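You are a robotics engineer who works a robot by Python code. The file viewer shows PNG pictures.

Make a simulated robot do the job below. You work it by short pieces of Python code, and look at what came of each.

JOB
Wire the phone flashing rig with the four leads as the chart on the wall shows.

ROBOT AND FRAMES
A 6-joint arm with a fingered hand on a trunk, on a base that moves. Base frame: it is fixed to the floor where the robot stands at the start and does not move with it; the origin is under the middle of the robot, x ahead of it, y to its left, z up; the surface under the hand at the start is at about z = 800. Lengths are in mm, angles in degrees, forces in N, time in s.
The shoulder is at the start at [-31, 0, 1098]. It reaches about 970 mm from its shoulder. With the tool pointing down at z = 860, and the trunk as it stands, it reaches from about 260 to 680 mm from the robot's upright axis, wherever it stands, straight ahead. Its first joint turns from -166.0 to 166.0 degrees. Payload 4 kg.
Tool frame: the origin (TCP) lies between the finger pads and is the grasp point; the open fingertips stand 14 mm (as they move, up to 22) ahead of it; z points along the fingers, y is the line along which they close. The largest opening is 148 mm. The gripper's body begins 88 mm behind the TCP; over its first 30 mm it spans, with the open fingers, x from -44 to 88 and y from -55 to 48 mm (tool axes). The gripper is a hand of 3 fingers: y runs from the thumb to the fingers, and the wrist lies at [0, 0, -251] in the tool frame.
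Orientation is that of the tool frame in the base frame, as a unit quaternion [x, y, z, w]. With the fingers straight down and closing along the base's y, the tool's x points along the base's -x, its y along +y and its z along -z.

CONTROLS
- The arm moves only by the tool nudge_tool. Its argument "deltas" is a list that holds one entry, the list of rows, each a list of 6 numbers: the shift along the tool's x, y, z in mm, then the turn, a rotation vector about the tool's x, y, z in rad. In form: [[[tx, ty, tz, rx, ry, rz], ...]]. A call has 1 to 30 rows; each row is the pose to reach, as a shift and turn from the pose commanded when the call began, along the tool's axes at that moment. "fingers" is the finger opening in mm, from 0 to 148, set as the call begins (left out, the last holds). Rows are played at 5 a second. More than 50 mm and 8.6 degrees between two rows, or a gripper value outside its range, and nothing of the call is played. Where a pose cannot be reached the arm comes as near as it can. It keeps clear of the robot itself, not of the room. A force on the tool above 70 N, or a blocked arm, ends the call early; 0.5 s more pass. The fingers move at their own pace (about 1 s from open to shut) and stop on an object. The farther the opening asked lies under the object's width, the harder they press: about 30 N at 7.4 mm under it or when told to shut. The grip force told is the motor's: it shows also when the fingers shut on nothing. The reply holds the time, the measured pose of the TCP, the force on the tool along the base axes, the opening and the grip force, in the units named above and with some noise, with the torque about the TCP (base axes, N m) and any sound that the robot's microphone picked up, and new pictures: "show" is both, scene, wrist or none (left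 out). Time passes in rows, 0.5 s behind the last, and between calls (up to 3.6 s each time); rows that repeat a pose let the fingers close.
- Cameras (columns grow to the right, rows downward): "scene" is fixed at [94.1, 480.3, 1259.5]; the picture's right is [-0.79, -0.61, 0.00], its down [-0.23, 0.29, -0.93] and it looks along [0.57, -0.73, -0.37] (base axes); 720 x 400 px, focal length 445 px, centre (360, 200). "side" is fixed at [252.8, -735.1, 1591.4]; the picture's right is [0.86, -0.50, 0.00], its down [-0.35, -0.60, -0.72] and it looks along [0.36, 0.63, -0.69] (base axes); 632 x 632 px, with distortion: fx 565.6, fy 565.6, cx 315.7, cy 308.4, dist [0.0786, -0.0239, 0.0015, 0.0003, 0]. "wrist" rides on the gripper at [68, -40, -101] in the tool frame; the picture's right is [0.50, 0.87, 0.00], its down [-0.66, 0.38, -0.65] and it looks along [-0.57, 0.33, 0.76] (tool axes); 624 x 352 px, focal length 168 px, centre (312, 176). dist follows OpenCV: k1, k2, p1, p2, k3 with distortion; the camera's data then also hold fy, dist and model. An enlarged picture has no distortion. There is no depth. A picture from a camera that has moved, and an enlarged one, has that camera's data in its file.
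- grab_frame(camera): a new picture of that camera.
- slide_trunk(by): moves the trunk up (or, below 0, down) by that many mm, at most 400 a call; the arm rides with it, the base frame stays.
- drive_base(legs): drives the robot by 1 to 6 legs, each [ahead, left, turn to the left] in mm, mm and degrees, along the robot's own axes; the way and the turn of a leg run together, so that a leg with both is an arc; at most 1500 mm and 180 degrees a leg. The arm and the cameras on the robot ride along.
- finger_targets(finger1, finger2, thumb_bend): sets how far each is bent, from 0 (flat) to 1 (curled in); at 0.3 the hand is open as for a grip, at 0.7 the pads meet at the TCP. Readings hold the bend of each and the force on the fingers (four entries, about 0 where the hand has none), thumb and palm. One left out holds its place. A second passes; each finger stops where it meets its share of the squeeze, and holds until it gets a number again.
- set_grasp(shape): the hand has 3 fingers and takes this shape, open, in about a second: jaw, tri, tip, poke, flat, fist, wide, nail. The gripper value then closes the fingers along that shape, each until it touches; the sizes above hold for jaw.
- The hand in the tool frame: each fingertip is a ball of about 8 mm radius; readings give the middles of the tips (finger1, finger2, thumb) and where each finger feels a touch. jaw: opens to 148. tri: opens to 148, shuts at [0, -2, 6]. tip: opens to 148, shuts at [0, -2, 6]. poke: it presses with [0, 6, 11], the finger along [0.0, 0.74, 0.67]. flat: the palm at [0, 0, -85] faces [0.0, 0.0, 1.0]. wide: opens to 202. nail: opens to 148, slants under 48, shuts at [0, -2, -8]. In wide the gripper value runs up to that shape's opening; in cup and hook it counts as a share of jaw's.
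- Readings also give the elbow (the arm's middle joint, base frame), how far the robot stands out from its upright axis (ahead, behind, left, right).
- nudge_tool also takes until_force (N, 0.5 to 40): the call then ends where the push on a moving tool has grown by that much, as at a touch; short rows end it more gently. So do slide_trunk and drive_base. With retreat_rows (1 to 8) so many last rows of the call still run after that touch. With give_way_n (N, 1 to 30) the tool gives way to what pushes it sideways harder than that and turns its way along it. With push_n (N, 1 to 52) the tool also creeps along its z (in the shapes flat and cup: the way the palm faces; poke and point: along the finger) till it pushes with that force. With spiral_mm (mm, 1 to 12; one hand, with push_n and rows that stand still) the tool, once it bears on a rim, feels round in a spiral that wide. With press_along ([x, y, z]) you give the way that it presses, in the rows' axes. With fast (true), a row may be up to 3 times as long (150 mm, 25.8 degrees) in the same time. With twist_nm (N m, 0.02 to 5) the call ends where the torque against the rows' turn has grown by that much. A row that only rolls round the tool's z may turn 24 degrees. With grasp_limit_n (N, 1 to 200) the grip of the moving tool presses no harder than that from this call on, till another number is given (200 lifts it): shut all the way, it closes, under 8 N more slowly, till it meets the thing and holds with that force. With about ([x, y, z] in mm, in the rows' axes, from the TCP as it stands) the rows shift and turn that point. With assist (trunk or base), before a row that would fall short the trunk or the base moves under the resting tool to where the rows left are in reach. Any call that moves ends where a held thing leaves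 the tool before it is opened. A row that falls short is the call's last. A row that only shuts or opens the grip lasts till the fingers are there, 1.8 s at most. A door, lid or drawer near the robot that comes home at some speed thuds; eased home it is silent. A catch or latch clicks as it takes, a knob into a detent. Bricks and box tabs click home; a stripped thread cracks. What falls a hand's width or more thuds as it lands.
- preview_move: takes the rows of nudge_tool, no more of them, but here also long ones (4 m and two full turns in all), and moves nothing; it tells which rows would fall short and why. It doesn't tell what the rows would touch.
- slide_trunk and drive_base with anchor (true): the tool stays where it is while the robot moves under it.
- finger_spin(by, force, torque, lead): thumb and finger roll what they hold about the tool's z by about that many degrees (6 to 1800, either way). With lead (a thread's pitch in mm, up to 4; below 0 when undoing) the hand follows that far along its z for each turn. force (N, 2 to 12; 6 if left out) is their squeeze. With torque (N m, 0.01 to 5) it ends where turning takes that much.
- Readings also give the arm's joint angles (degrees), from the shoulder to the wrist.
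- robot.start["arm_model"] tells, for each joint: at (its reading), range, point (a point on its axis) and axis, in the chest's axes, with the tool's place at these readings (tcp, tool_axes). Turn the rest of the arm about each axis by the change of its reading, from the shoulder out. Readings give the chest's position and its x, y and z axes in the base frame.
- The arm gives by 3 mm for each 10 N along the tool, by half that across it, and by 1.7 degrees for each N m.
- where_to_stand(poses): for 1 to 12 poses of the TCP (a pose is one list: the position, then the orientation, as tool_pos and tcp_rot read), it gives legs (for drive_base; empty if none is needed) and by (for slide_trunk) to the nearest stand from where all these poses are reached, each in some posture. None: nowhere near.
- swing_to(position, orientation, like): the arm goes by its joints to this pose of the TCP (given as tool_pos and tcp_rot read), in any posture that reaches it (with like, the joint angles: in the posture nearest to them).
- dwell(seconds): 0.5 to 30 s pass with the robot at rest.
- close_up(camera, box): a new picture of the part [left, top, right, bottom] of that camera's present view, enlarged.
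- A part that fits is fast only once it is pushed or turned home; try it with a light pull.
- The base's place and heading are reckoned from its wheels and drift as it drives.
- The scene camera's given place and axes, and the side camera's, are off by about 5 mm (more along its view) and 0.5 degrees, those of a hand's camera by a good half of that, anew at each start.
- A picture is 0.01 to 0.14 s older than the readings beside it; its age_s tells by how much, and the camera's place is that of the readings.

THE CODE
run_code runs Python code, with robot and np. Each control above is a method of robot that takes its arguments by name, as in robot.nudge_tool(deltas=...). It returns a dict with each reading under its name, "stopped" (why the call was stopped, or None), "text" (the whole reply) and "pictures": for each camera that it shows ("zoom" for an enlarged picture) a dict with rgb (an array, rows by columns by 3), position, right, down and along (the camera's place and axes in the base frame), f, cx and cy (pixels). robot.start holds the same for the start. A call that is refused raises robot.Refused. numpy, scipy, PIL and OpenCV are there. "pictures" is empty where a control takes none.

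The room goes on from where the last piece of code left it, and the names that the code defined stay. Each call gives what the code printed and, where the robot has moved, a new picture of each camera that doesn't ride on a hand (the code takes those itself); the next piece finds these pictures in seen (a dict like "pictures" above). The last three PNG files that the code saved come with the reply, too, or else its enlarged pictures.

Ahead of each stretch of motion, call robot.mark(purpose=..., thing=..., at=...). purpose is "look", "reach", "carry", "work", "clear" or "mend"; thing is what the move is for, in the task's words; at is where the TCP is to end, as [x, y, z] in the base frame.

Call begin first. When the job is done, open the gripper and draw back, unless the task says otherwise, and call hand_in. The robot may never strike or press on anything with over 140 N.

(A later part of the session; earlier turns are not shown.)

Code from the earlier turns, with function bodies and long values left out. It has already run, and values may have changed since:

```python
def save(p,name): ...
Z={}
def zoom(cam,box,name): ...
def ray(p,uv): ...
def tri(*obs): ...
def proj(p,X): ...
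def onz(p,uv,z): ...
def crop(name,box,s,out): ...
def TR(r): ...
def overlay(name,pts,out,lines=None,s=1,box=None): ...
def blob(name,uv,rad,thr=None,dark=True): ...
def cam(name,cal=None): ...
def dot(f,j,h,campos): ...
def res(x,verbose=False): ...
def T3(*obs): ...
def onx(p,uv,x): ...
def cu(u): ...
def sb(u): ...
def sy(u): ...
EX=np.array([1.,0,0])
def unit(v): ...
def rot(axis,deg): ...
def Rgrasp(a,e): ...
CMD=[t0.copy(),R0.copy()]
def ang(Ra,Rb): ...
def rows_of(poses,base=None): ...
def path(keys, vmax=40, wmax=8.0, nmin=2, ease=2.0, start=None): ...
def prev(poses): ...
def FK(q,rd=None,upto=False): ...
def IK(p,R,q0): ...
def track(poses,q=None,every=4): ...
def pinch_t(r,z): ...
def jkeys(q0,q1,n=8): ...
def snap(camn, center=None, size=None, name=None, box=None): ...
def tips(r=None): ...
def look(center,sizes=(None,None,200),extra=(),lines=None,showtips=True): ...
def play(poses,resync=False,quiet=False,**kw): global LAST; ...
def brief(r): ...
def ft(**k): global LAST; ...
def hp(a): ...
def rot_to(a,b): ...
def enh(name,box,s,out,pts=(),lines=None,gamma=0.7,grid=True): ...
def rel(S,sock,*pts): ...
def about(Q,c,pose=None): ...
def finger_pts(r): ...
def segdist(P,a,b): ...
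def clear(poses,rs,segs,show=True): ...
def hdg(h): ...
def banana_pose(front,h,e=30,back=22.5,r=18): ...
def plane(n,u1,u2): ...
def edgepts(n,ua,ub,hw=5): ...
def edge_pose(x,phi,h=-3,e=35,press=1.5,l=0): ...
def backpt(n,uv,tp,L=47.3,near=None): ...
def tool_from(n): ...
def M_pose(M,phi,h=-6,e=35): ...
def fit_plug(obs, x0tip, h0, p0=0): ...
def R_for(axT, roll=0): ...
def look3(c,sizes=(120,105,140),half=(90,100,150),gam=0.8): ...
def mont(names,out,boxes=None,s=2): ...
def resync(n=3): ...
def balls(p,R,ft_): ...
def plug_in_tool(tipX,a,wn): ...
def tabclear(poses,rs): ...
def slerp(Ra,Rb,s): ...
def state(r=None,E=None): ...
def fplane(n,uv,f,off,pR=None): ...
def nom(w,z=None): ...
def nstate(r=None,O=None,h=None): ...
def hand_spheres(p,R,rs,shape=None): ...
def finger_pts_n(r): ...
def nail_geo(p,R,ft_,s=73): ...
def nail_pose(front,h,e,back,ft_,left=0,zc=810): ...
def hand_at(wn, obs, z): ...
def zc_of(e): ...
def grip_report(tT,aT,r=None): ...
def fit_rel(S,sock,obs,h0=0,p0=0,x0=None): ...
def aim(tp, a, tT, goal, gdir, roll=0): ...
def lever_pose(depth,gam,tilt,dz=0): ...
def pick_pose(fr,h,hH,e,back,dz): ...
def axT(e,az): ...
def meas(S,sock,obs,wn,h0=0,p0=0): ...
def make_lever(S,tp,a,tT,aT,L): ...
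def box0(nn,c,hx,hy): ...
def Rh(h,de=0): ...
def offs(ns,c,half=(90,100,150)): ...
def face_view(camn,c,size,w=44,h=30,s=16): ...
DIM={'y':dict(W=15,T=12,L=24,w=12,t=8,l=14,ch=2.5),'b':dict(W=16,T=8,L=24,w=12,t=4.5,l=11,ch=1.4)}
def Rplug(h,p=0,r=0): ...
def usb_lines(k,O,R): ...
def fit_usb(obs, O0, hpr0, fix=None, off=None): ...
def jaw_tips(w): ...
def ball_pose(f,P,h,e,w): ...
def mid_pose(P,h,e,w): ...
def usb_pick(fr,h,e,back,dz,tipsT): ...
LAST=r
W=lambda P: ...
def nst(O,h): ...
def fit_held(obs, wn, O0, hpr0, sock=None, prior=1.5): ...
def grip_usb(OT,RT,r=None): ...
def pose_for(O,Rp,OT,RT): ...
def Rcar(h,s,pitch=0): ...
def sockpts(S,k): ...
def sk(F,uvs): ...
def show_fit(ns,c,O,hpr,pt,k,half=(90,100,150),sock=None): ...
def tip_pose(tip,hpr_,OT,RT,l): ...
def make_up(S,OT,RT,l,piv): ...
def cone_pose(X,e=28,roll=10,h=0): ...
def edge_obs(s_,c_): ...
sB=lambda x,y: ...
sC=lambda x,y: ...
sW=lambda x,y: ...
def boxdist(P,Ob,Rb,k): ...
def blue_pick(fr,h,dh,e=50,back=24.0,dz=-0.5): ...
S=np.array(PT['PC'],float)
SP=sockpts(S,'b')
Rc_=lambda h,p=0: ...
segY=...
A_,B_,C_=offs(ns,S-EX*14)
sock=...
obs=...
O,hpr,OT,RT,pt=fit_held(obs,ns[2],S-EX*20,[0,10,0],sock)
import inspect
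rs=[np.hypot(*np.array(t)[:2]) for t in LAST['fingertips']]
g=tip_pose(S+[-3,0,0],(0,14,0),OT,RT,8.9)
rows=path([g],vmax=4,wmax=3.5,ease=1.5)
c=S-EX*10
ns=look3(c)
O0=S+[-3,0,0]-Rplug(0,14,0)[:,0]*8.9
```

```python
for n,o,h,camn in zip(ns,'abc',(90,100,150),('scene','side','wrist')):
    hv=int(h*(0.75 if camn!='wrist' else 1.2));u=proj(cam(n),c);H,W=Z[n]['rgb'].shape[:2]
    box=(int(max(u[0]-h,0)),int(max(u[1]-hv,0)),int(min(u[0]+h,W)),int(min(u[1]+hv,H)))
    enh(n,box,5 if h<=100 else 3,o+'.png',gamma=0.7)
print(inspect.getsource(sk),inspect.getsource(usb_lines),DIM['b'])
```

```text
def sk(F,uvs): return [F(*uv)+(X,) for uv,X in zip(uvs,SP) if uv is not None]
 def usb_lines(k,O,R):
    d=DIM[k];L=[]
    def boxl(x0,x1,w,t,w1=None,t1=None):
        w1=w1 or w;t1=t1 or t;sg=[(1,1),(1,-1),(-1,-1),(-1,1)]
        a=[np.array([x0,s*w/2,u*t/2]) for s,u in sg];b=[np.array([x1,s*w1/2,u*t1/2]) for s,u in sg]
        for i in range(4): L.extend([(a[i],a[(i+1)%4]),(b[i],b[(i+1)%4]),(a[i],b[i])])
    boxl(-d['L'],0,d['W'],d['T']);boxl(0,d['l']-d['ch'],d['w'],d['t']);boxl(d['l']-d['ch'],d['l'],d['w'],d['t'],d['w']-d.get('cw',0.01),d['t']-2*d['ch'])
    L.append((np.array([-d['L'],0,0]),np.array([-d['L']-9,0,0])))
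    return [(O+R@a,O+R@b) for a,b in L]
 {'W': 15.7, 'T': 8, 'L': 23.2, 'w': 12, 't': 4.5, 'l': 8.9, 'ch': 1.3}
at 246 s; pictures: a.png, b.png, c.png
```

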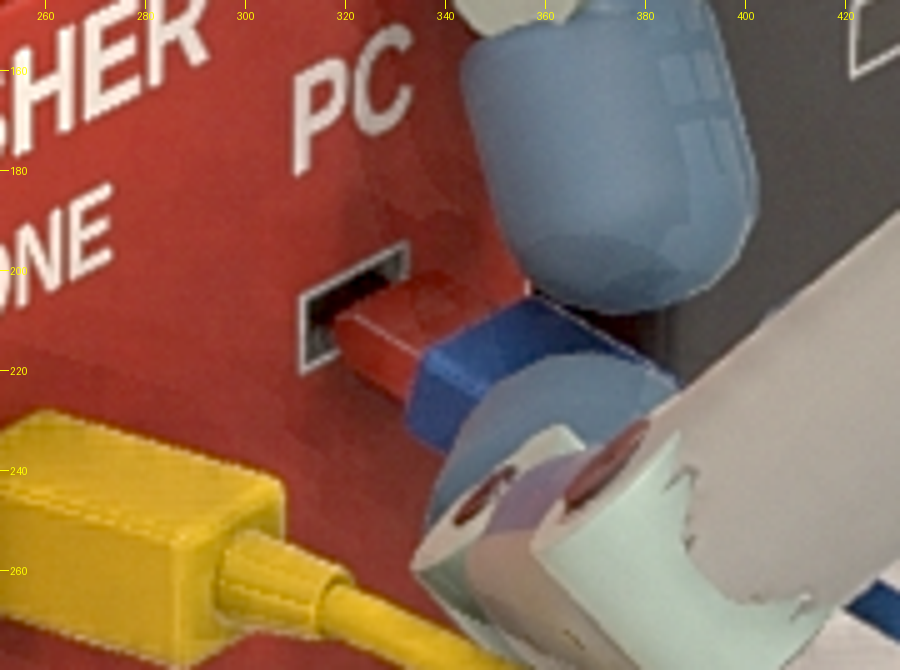

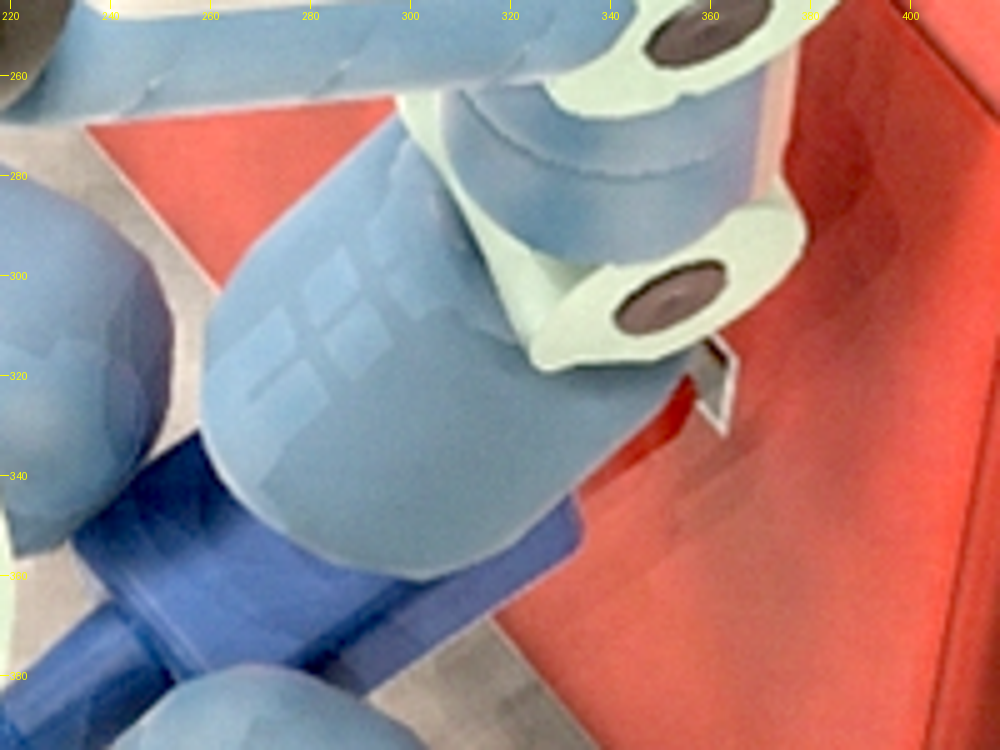

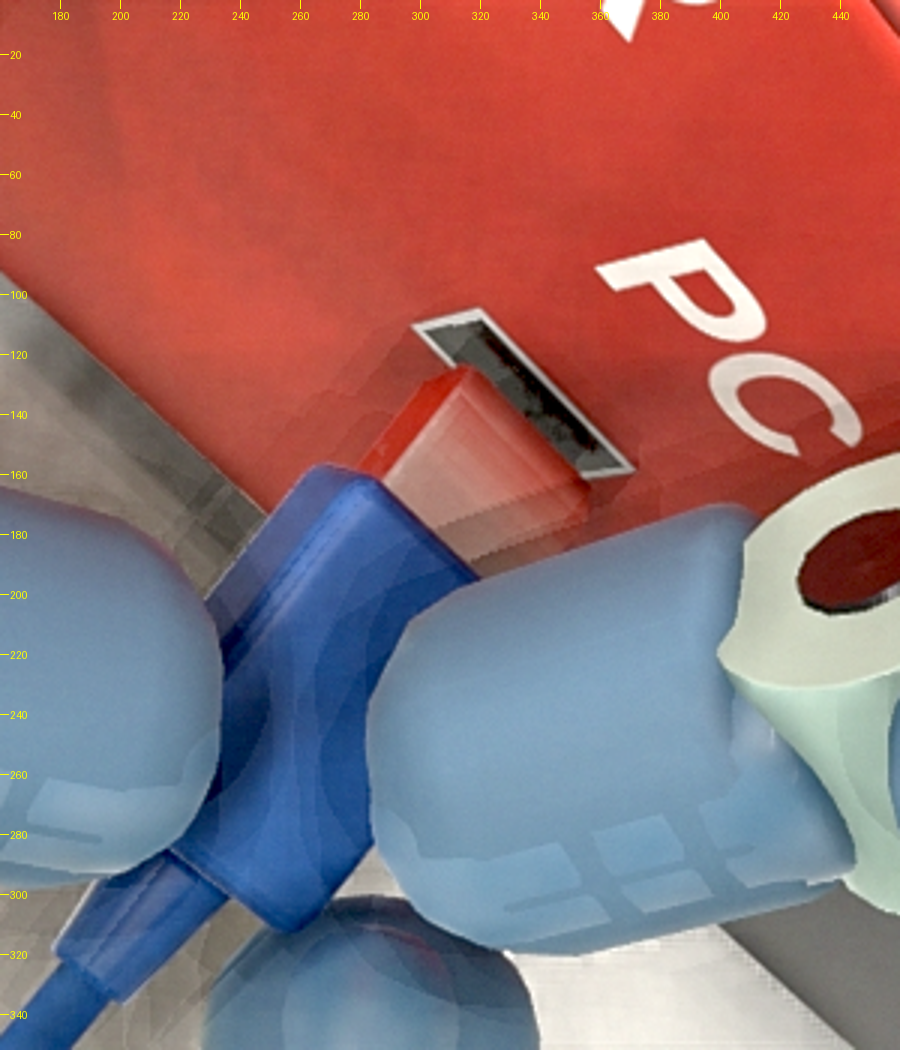

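```python
A_,B_,C_=offs(ns,c)
sock=sk(A_,[(299,297),(409,240),None,(301,375)])+sk(B_,[None,(738,358),(724,435),None])+sk(C_,[(481,308),(637,470),None,(411,326)])
obs=[A_(352,315)+((7.6,6,2.25),),A_(337,320)+((8.9,6,.95),),A_(441,270)+((7.6,-6,2.25),),A_(426,357)+((-0.3,7.5,3.65),),A_(535,296)+((-0.3,-7.5,3.65),),A_(406,427)+((-0.3,7.5,-3.65),),
B_(583,542)+((-0.3,-7.5,-3.65),),B_(572,495)+((-0.3,-7.5,3.65),),B_(679,433)+((7.6,-6,-2.25),),B_(695,405)+((8.9,-6,-.95),),B_(72,535)+((-22.9,7.5,3.65),),
C_(462,384)+((7.6,6,2.25),),C_(470,366)+((8.9,6,.95),),C_(428,380)+((7.6,6,-2.25),),C_(586,512)+((7.6,-6,2.25),),C_(591,488)+((8.9,-6,.95),),C_(315,464)+((-0.3,7.5,-3.65),),C_(368,476)+((-0.3,7.5,3.65),),C_(293,935)+((-22.9,-7.5,3.65),),C_(90,973)+((-32.2,0,0),)]
O,hpr,OT2,RT2,pt=fit_held(obs,ns[2],O0,(0,14,0),sock)
print('tip',O+Rplug(*hpr)[:,0]*8.9-S)
show_fit(ns,c,O,hpr,pt,'b');grip_usb(OT2,RT2)
```

```text
O [ 648.5  -310.27  840.49] h,p,r [ 0.65 16.96  2.67] hand [ 633.25 -311.78  842.47] vs CMD [ 0.58 -0.09  0.81] 
res [ 0.9 -0.3  0.4 -0.2  0.   0.2  0.5 -0.6 -0.2  0.9 -0.7  0.6  0.6  0.6 -0.2 -1.4  0.7 -0.5  0.8  0.3 -0.3 -1.  -0.5  0.7 -1.4  0.  -0.6 -0.9  0.4  0.6 -0.1  1.3  0.1 -0.7 -0.2  1.6  1.  -0.4  0.3
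 -1.   0.  -0.7  1.7  0.5 -0.9 -0.6  0.3 -0.   0.4]
in tool O [ 8.76  1.23 12.67] axis [0.82 0.24 0.51] off z 59.0
tip [-1.87 -0.64  0.34]
0 ball [-7.6 -4.2 22.9] joint [ 4.8 -7.8 37.1] c1 [-11.7  -7.5  10.7] c2 [-9.7  2.3 11.5] touch None
1 ball [-27.4 -16.2   7.9] joint [-41.1 -29.6   6.8] c1 [-20.9  -6.6   1.5] c2 [-14.7 -13.3   5.5] touch [-21.6  -8.1   3.4]
2 ball [-22.5  17.    9.3] joint [-29.8  34.7  10.7] c1 [-11.8   9.7   6.2] c2 [-20.    6.7   1.3] touch [-20.2   8.1   2.3]
at 246 s; pictures: a.png, b.png, c.png
```

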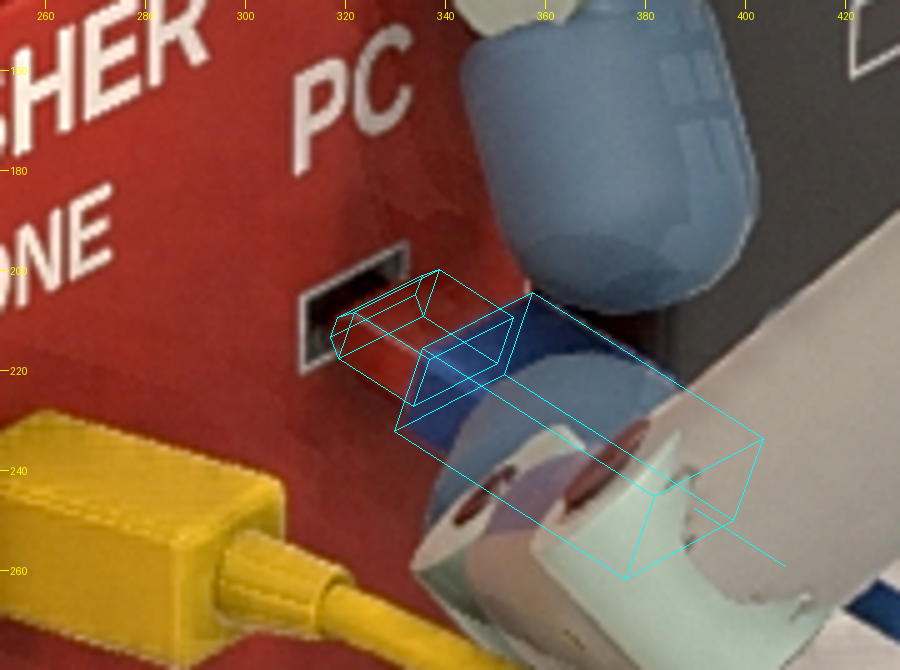

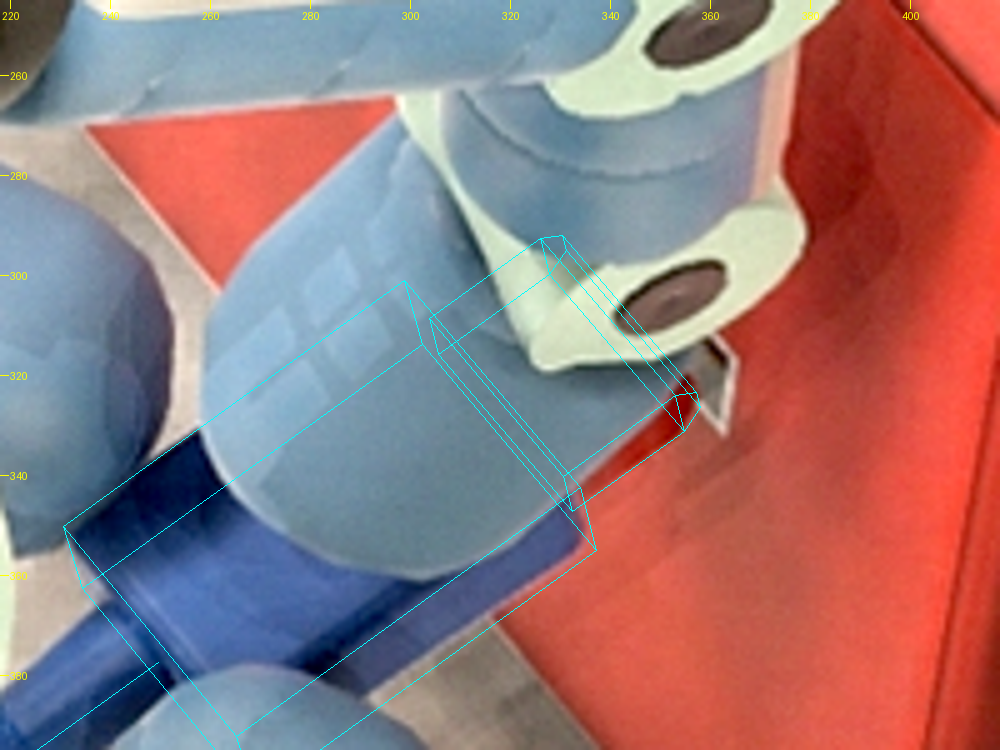

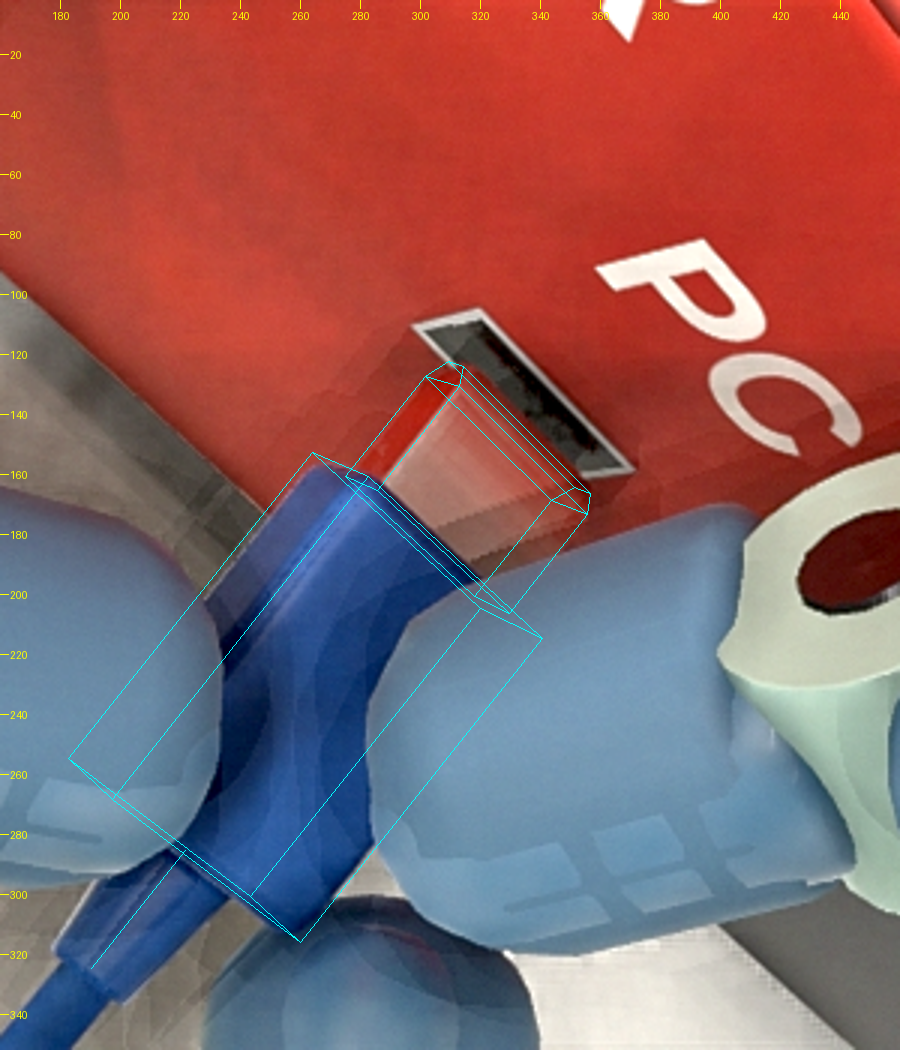

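```python
OT,RT=OT2,RT2;CMD[0]=pt.copy()
up=make_up(S,OT,RT,8.9,(-20.9,0,2))
seq=[(-0.5,0,16.5,0),(1,0,16,0.1),(2.3,0,16,0.3),(3,2,14,0.4),(3.3,6,11,0.5),(3.5,10,7,0.5),(3.9,14,4,0.5),(4.6,18,2,0.4),(5.4,22,0,0.3),(6.3,24,0,0.3)]
rows=[up(d,t,0,dz,0,p,0) for d,t,p,dz in seq]
rs=[np.hypot(*np.array(t)[:2]) for t in LAST['fingertips']]
clear(rows,rs,segY)
for (p,R) in rows: print(nail_geo(p,R,LAST['fingertips'])[0]['joint']-S)
track(rows,every=3)
```

```text
[ 634.58 -310.58  842.38] [ 4.89  3.32  0.38  4.09 24.05]
[ 636.08 -310.58  842.69] [ 3.68  2.48  0.32  2.3  24.61]
[ 637.38 -310.58  842.89] [ 2.66  1.84  0.15  1.   24.81]
[ 637.88 -310.58  844.01] [ 2.36  1.72  0.67  0.5  25.93]
[ 637.84 -310.58  845.75] [ 2.6   2.01  1.53  1.13 27.17]
[ 637.85 -310.58  847.83] [ 3.04  2.62  2.95  1.12 29.25]
[ 638.09 -310.58  849.48] [ 3.27  3.06  3.74  1.46 30.41]
[ 638.59 -310.58  850.6 ] [ 3.09  3.1   3.89  2.16 30.56]
[ 639.21 -310.58  851.71] [ 2.82  3.12  4.02  2.73 30.71]
[ 639.87 -310.58  851.87] [ 2.18  2.69  3.45  3.27 29.92]
[-14.99  -7.83  34.38]
[-13.19  -7.83  34.61]
[-11.89  -7.83  34.81]
[-11.39  -7.83  35.93]
[-12.04  -7.83  37.83]
[-12.03  -7.83  39.91]
[-12.39  -7.83  41.71]
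[-13.12  -7.83  43.1 ]
[-13.74  -7.83  44.44]
[-14.31  -7.83  44.79]
0 [ 634.58 -310.58  842.38] [  8.75  37.44   0.   116.36 -10.52 -30.48  76.26] 0.0
3 [ 637.88 -310.58  844.01] [  8.66  37.28   0.   115.56 -10.77 -29.02  76.6 ] 0.0
6 [ 638.09 -310.58  849.48] [  8.77  37.07   0.   116.62 -10.39 -31.86  76.21] 0.0
9 [ 639.87 -310.58  851.87] [  9.01  38.92   0.   118.6   -9.26 -41.64  75.02] 0.0
at 246 s; pictures: none, as the robot has not moved
```

```python
robot.mark(purpose='work',thing='blue plug into flasher PC',at=list(rows[-1][0]))
r=play(rows[:5],until_force=4)
ns=look3(c)
show_fit(ns,c,S+[3.3,0,.5]-Rplug(0,11,0)[:,0]*8.9,(0,11,0),CMD[0],'b')
```

```text
t 247.2 stopped None pos [ 637.5 -309.4  844.7] err [-0.34  1.18 -1.05] angerr 0.35 F [-2.1, 0.7, 0.2] T [0.05, 0.04, -0.02] w 12.0 ff 4.1 [0.1, 7.0, 0.0, 0.0, 7.0, 0.0] bend [0.75, 0.71, 0.6] tips [[6.8, 4.0, -12.1], [-10.8, 11.5, -7.9], [0.0, -16.0, -6.7]] q [8.5, 37.4, 0.0, 116.0, -9.9, -30.2, 76.1]
  extra {'touch': [None, [-8.7, 4.1, -1.1], [-4.7, -11.0, 0.1]]}
['scene355', 'side356', 'wrist357'] [ 636.95 -311.06  843.9 ]
at 247 s; pictures: scene, side, a.png, b.png, c.png
```

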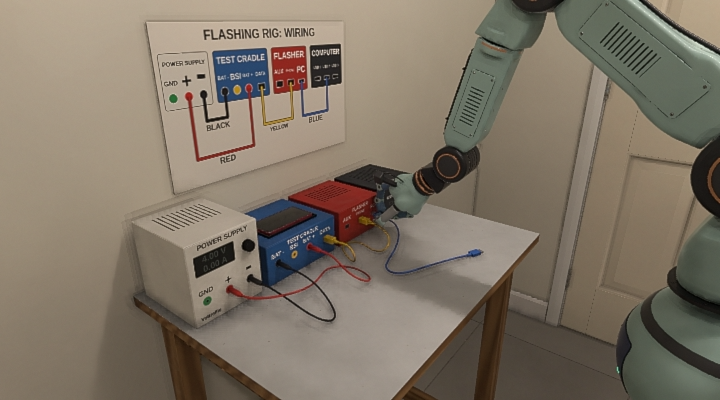

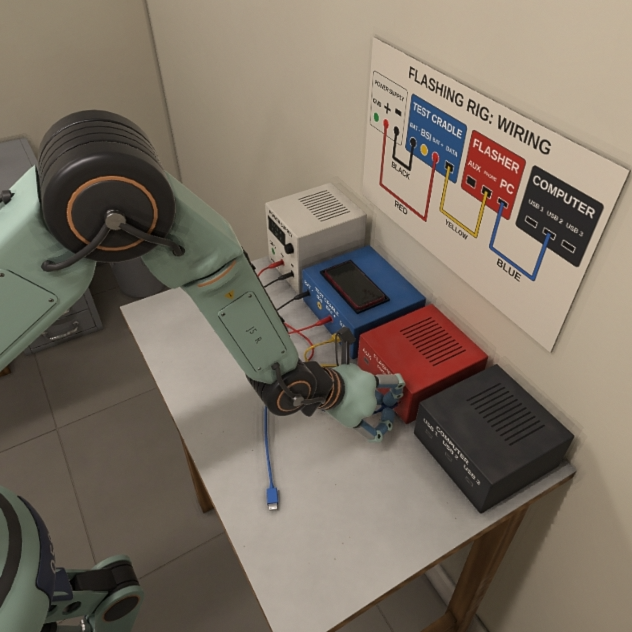

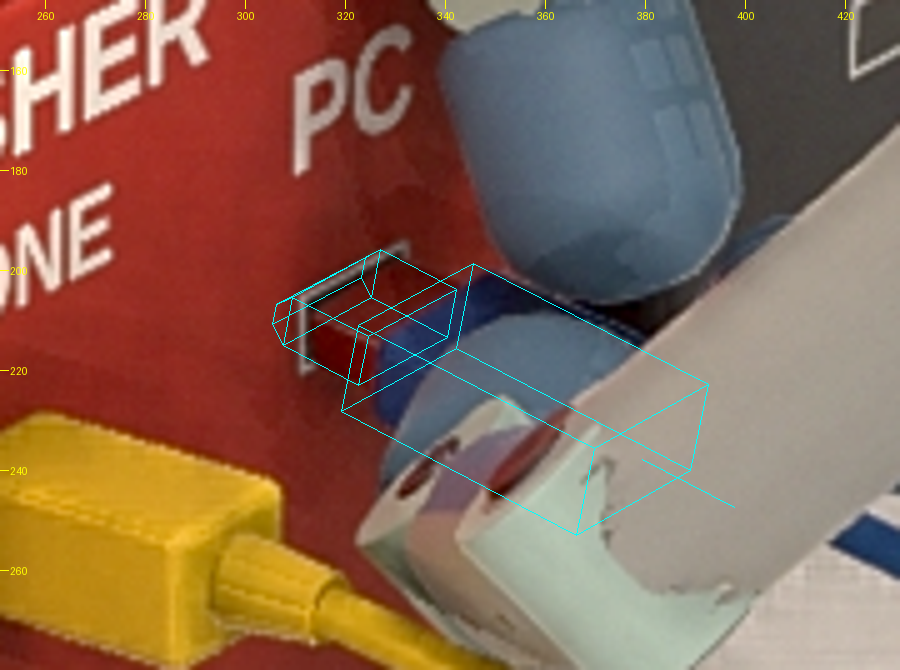

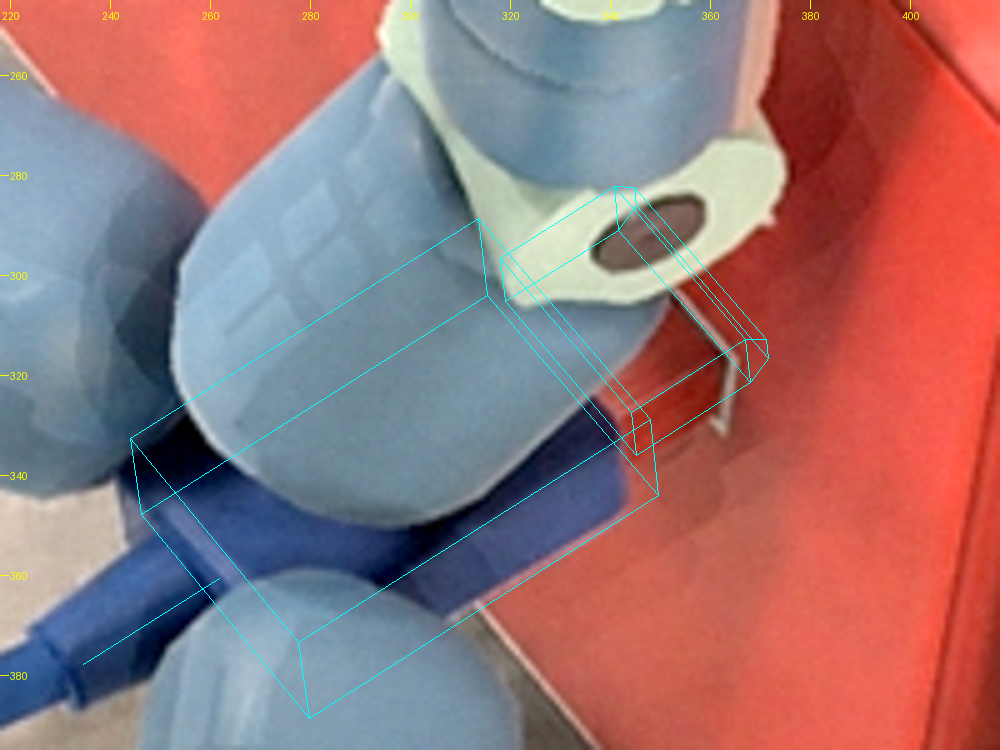

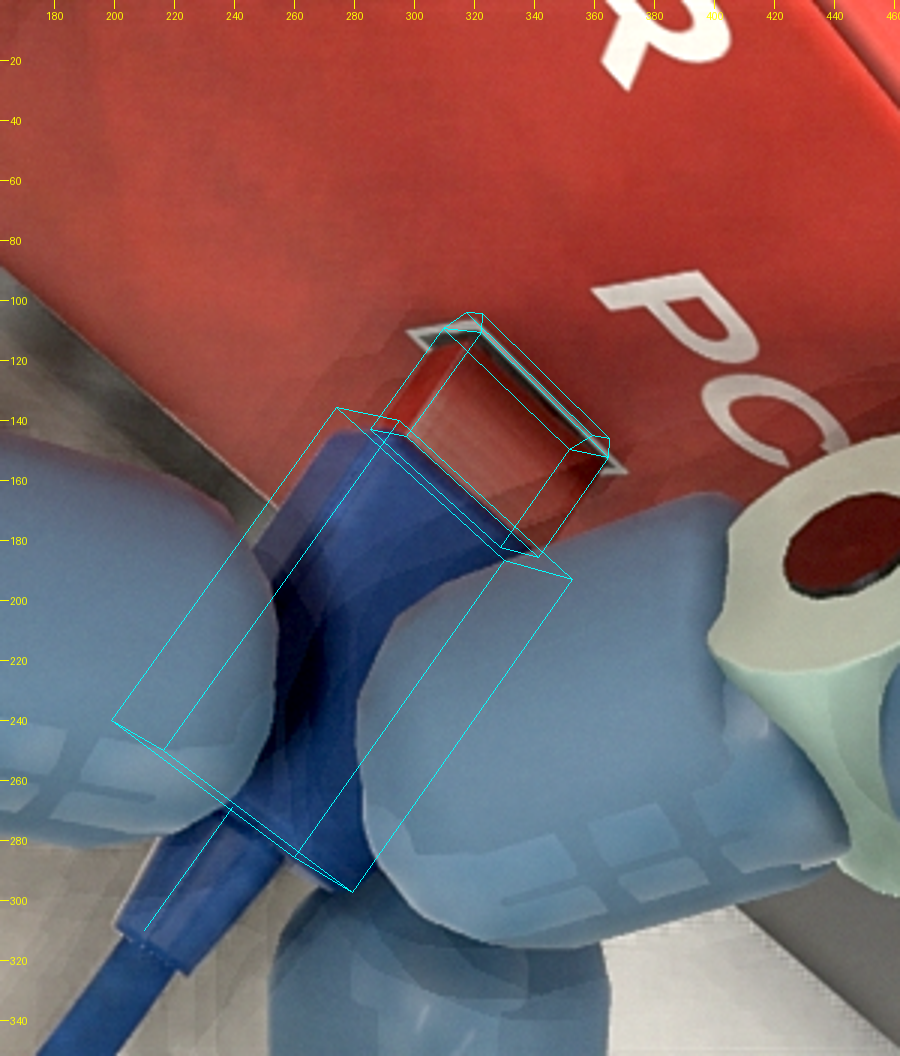

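```python
def redraw(ns,c,half=(90,100,150),gam=0.6):
    for n,o,h,camn in zip(ns,'abc',half,('scene','side','wrist')):
        hv=int(h*(0.75 if camn!='wrist' else 1.2));u=proj(cam(n),c);H,W=Z[n]['rgb'].shape[:2]
        box=(int(max(u[0]-h,0)),int(max(u[1]-hv,0)),int(min(u[0]+h,W)),int(min(u[1]+hv,H)))
        enh(n,box,5 if h<=100 else 3 if h<=170 else 2,o+'.png',gamma=gam)
redraw(ns,c)
```

```text
at 247 s; pictures: a.png, b.png, c.png
```

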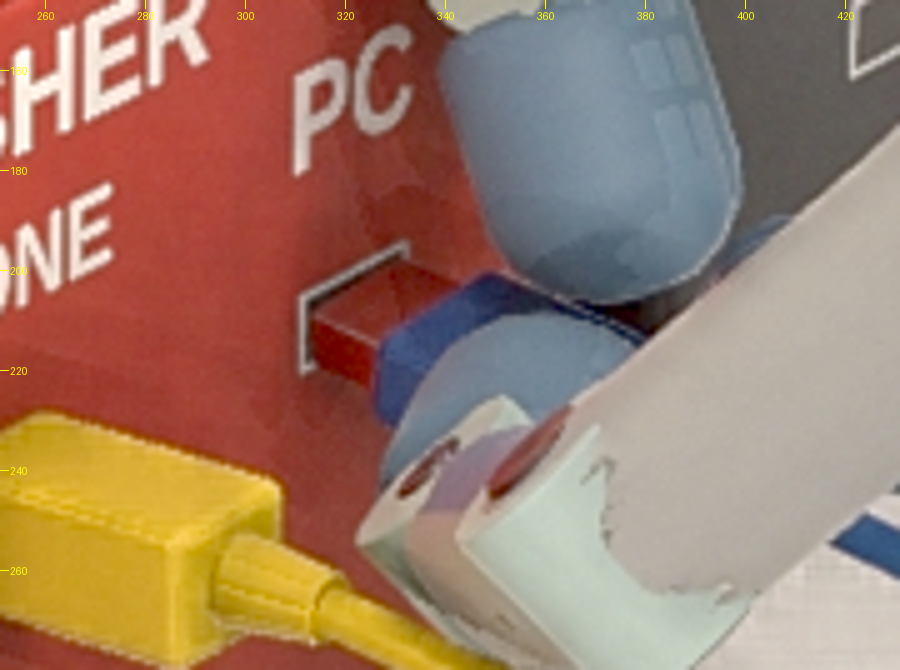

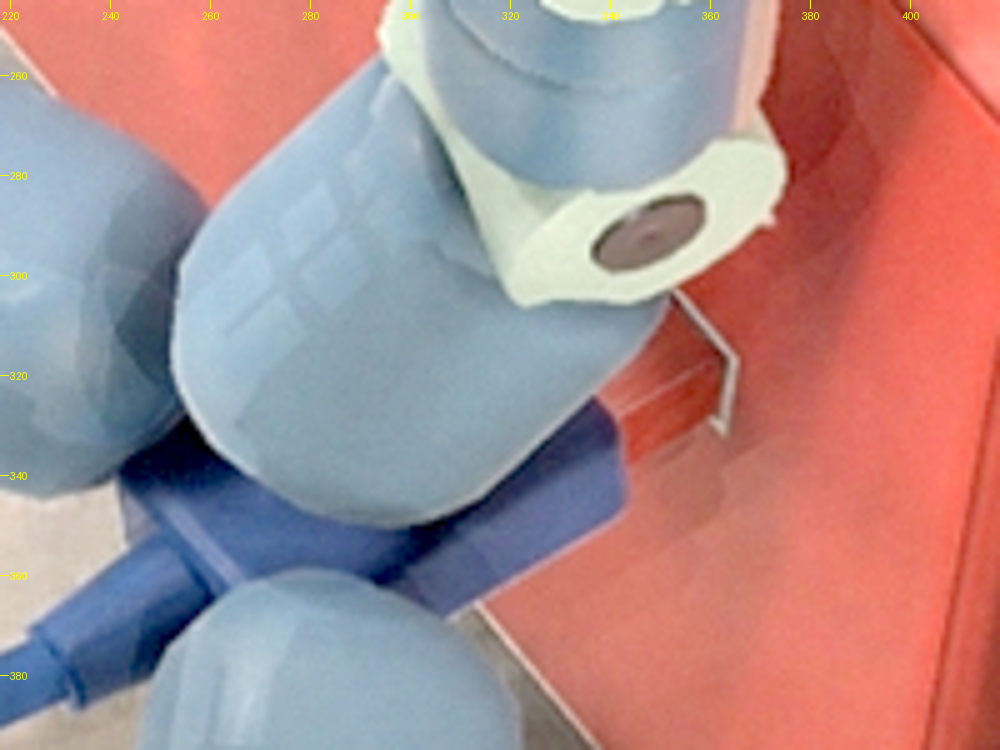

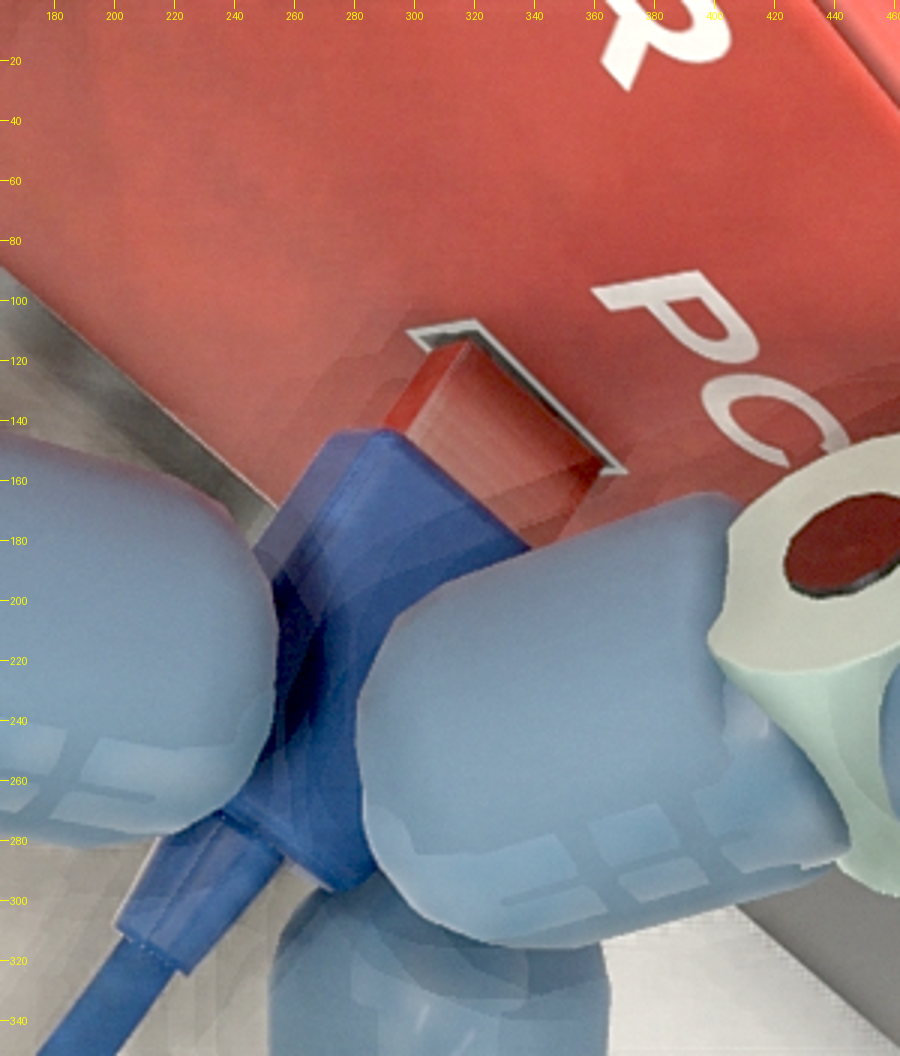

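```python
A_,B_,C_=offs(ns,c)
sock=sk(A_,[(299,297),(409,240),None,(301,375)])+sk(B_,[None,(738,358),(724,435),None])+sk(C_,[(476,319),(629,473),None,(405,330)])
obs=[A_(378,337)+((-0.3,7.5,3.65),),A_(492,273)+((-0.3,-7.5,3.65),),A_(374,408)+((-0.3,7.5,-3.65),),A_(316,317)+((7.6,6,2.25),),A_(401,261)+((7.6,-6,2.25),),
B_(628,503)+((-0.3,-7.5,-3.65),),B_(619,435)+((-0.3,-7.5,3.65),),B_(714,359)+((7.6,-6,2.25),),B_(118,470)+((-22.9,7.5,3.65),),B_(57,665)+((-32.2,0,0),),
C_(467,345)+((7.6,6,2.25),),C_(431,351)+((7.6,6,-2.25),),C_(603,471)+((7.6,-6,2.25),),C_(332,432)+((-0.3,7.5,-3.65),),C_(392,429)+((-0.3,7.5,3.65),),C_(335,892)+((-22.9,-7.5,3.65),),C_(151,950)+((-32.2,0,0),)]
O,hpr,OT2,RT2,pt=fit_held(obs,ns[2],S+[-7,0,-1],(0,11,0),sock)
print('tip',O+Rplug(*hpr)[:,0]*8.9-S)
show_fit(ns,c,O,hpr,pt,'b');grip_usb(OT2,RT2)
```

```text
O [ 651.6  -309.89  841.29] h,p,r [-0.09  9.28 -2.87] hand [ 636.54 -310.56  846.05] vs CMD [-1.3   0.02  0.3 ] 
res [ 1.1  1.1  0.6  0.3 -0.2  2.5 -0.5 -1.1  0.4 -0.6 -0.9  1.6 -0.7 -0.1  1.1 -0.3 -1.3 -2.5 -0.5  2.1  0.8 -0.5  0.8 -2.  -0.  -0.9  0.3 -0.3 -0.8  1.5  3.4  0.7 -1.2 -1.1 -1.   0.4  0.5  0.6 -1.6
  0.6 -0.6  0.   0.1]
in tool O [ 6.59  0.86 14.34] axis [0.75 0.22 0.63] off z 51.3
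tip [ 1.49 -0.37 -0.02]
0 ball [-14.2  -3.7  23.6] joint [-3.8 -8.1 39.1] c1 [-16.6  -6.4  10.8] c2 [-14.7   3.3  12.3] touch None
1 ball [-26.6 -17.    8.2] joint [-40.  -30.3   4.6] c1 [-19.3  -7.1   3.2] c2 [-13.6 -14.1   7.7] touch [-20.4  -7.4   3.4]
2 ball [-22.9  16.9   9.7] joint [-30.4  34.5  11. ] c1 [-11.9   9.7   7.7] c2 [-19.4   7.    1.7] touch [-19.9   8.2   2.3]
at 247 s; pictures: a.png, b.png, c.png
```

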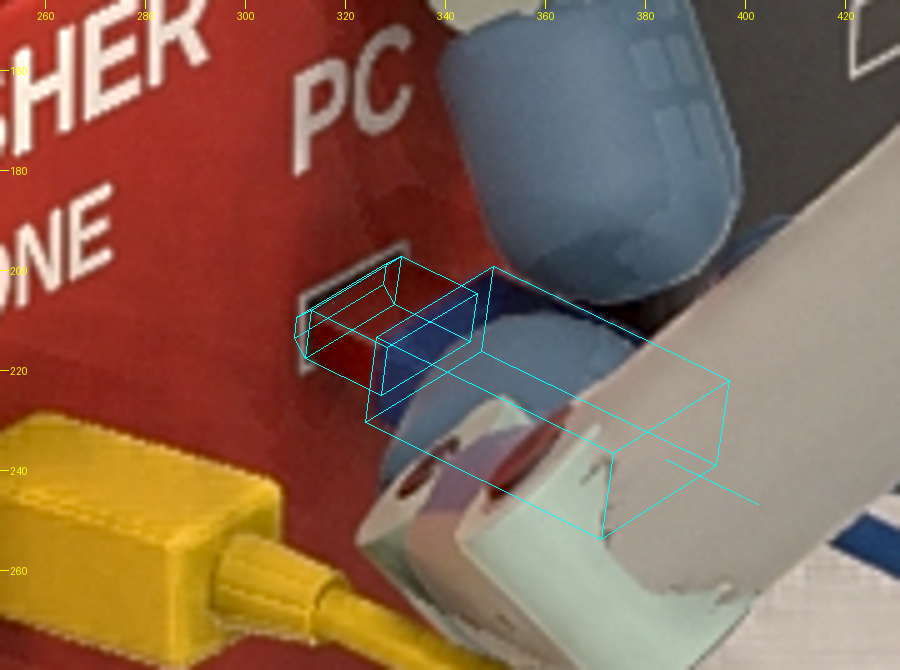

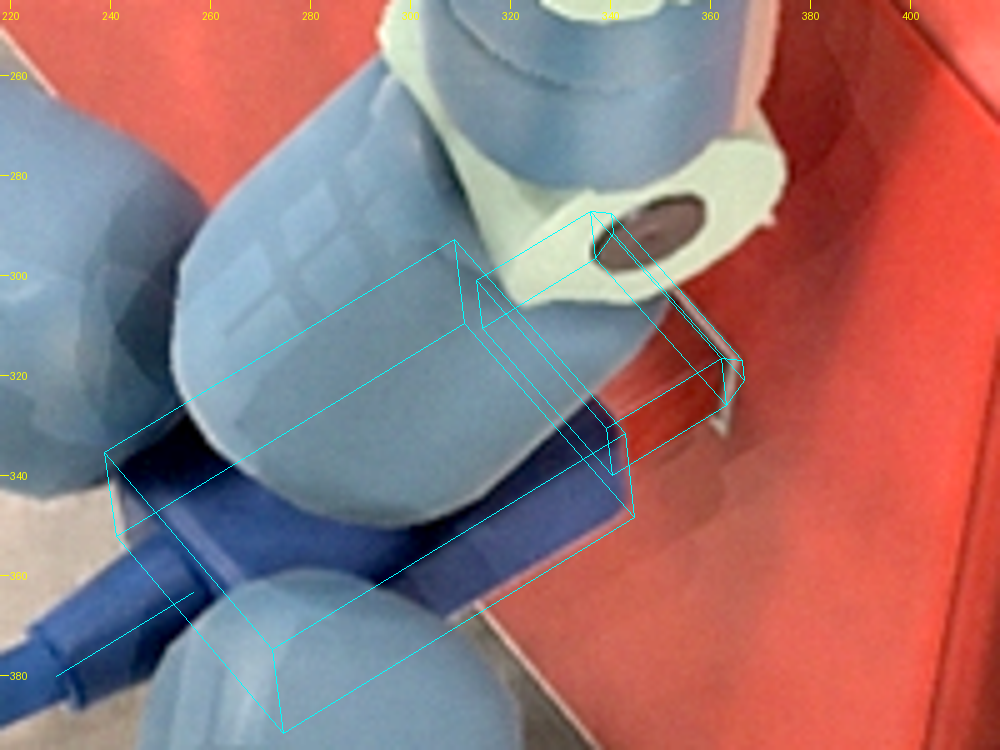

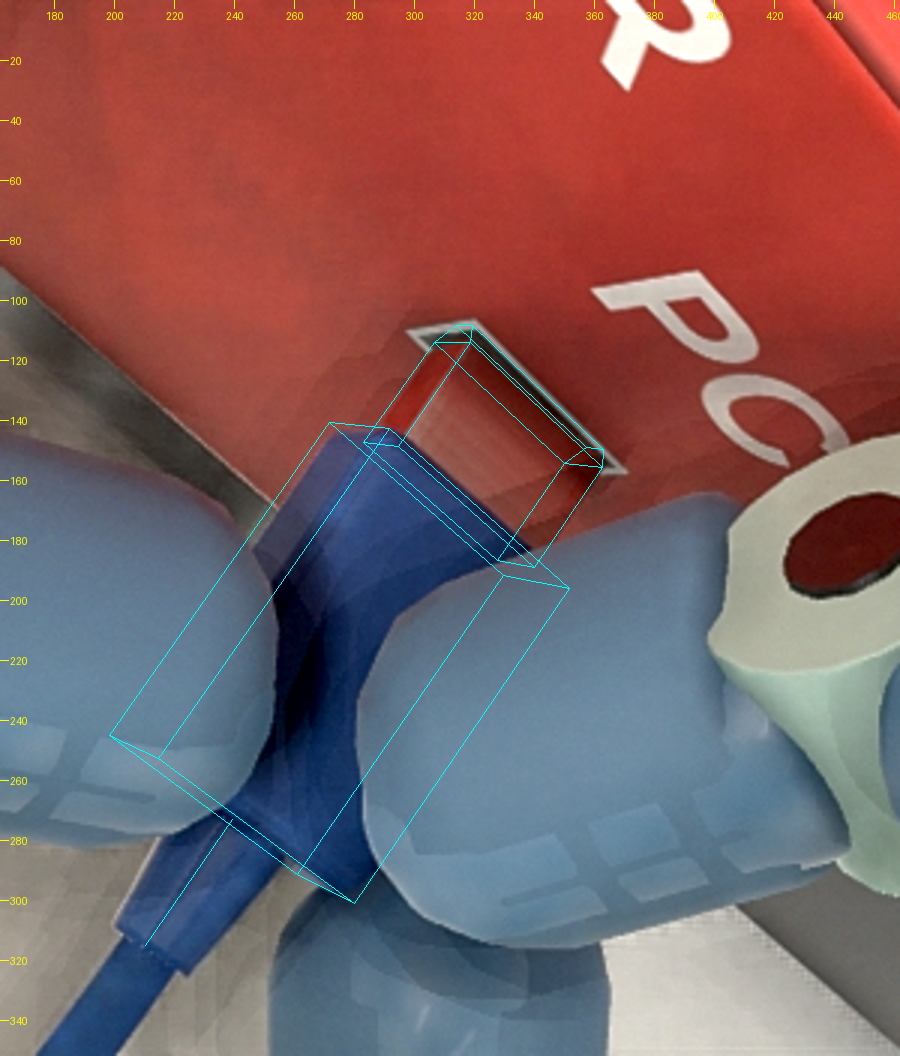

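```python
OT,RT=OT2,RT2;CMD[0][1:]=pt[1:]
up=make_up(S,OT,RT,8.9,(-20.1,0,2.6))
seq=[(3,3.5,6,0.1,-2),(3.6,7,3,0.1,-1),(4.6,10,1,0.1,0),(6,12.5,0,0.1,0),(7.3,14,0,0.1,0),(8.3,15,0,0.1,0)]
rows=[up(d,t,0,dz,0,p,r_) for d,t,p,dz,r_ in seq]
rs=[np.hypot(*np.array(t)[:2]) for t in LAST['fingertips']]
cl=clear(rows,rs,segY)
if cl[:,3].min()>0:
    r=play(rows,until_force=3.5)
    ns=look3(c,gam=0.6)
```

```text
[ 637.96 -310.32  847.84] [ 3.16  2.73  3.26  3.36 28.94]
[ 638.53 -310.44  849.4 ] [ 3.62  3.58  4.34  3.04 29.79]
[ 639.49 -310.58  850.48] [ 3.68  4.14  5.07  2.61 29.93]
[ 640.79 -310.58  851.12] [ 2.95  3.89  4.89  2.13 29.85]
[ 641.94 -310.58  851.25] [ 2.11  3.47  4.47  1.8  29.27]
[ 642.83 -310.58  851.33] [ 1.49  3.2   4.2   1.45 28.89]
t 249.0 stopped None pos [ 642.1 -308.8  850.2] err [-0.73  1.78 -1.13] angerr 0.39 F [-4.1, 0.0, -0.4] T [0.02, 0.04, -0.01] w 12.0 ff 7.0 [0.0, 7.8, 0.1, 0.1, 7.9, 0.0] bend [0.75, 0.72, 0.59] tips [[6.8, 4.0, -12.1], [-10.8, 11.5, -7.9], [0.0, -16.0, -6.7]] q [9.9, 38.9, 0.0, 117.2, -14.3, -38.8, 80.3]
  extra {'touch': [None, [-8.3, 4.4, -1.2], [-4.9, -10.9, -0.2]]}
['scene358', 'side359', 'wrist360'] [ 641.45 -310.52  849.31]
at 249 s; pictures: scene, side, a.png, b.png, c.png
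```

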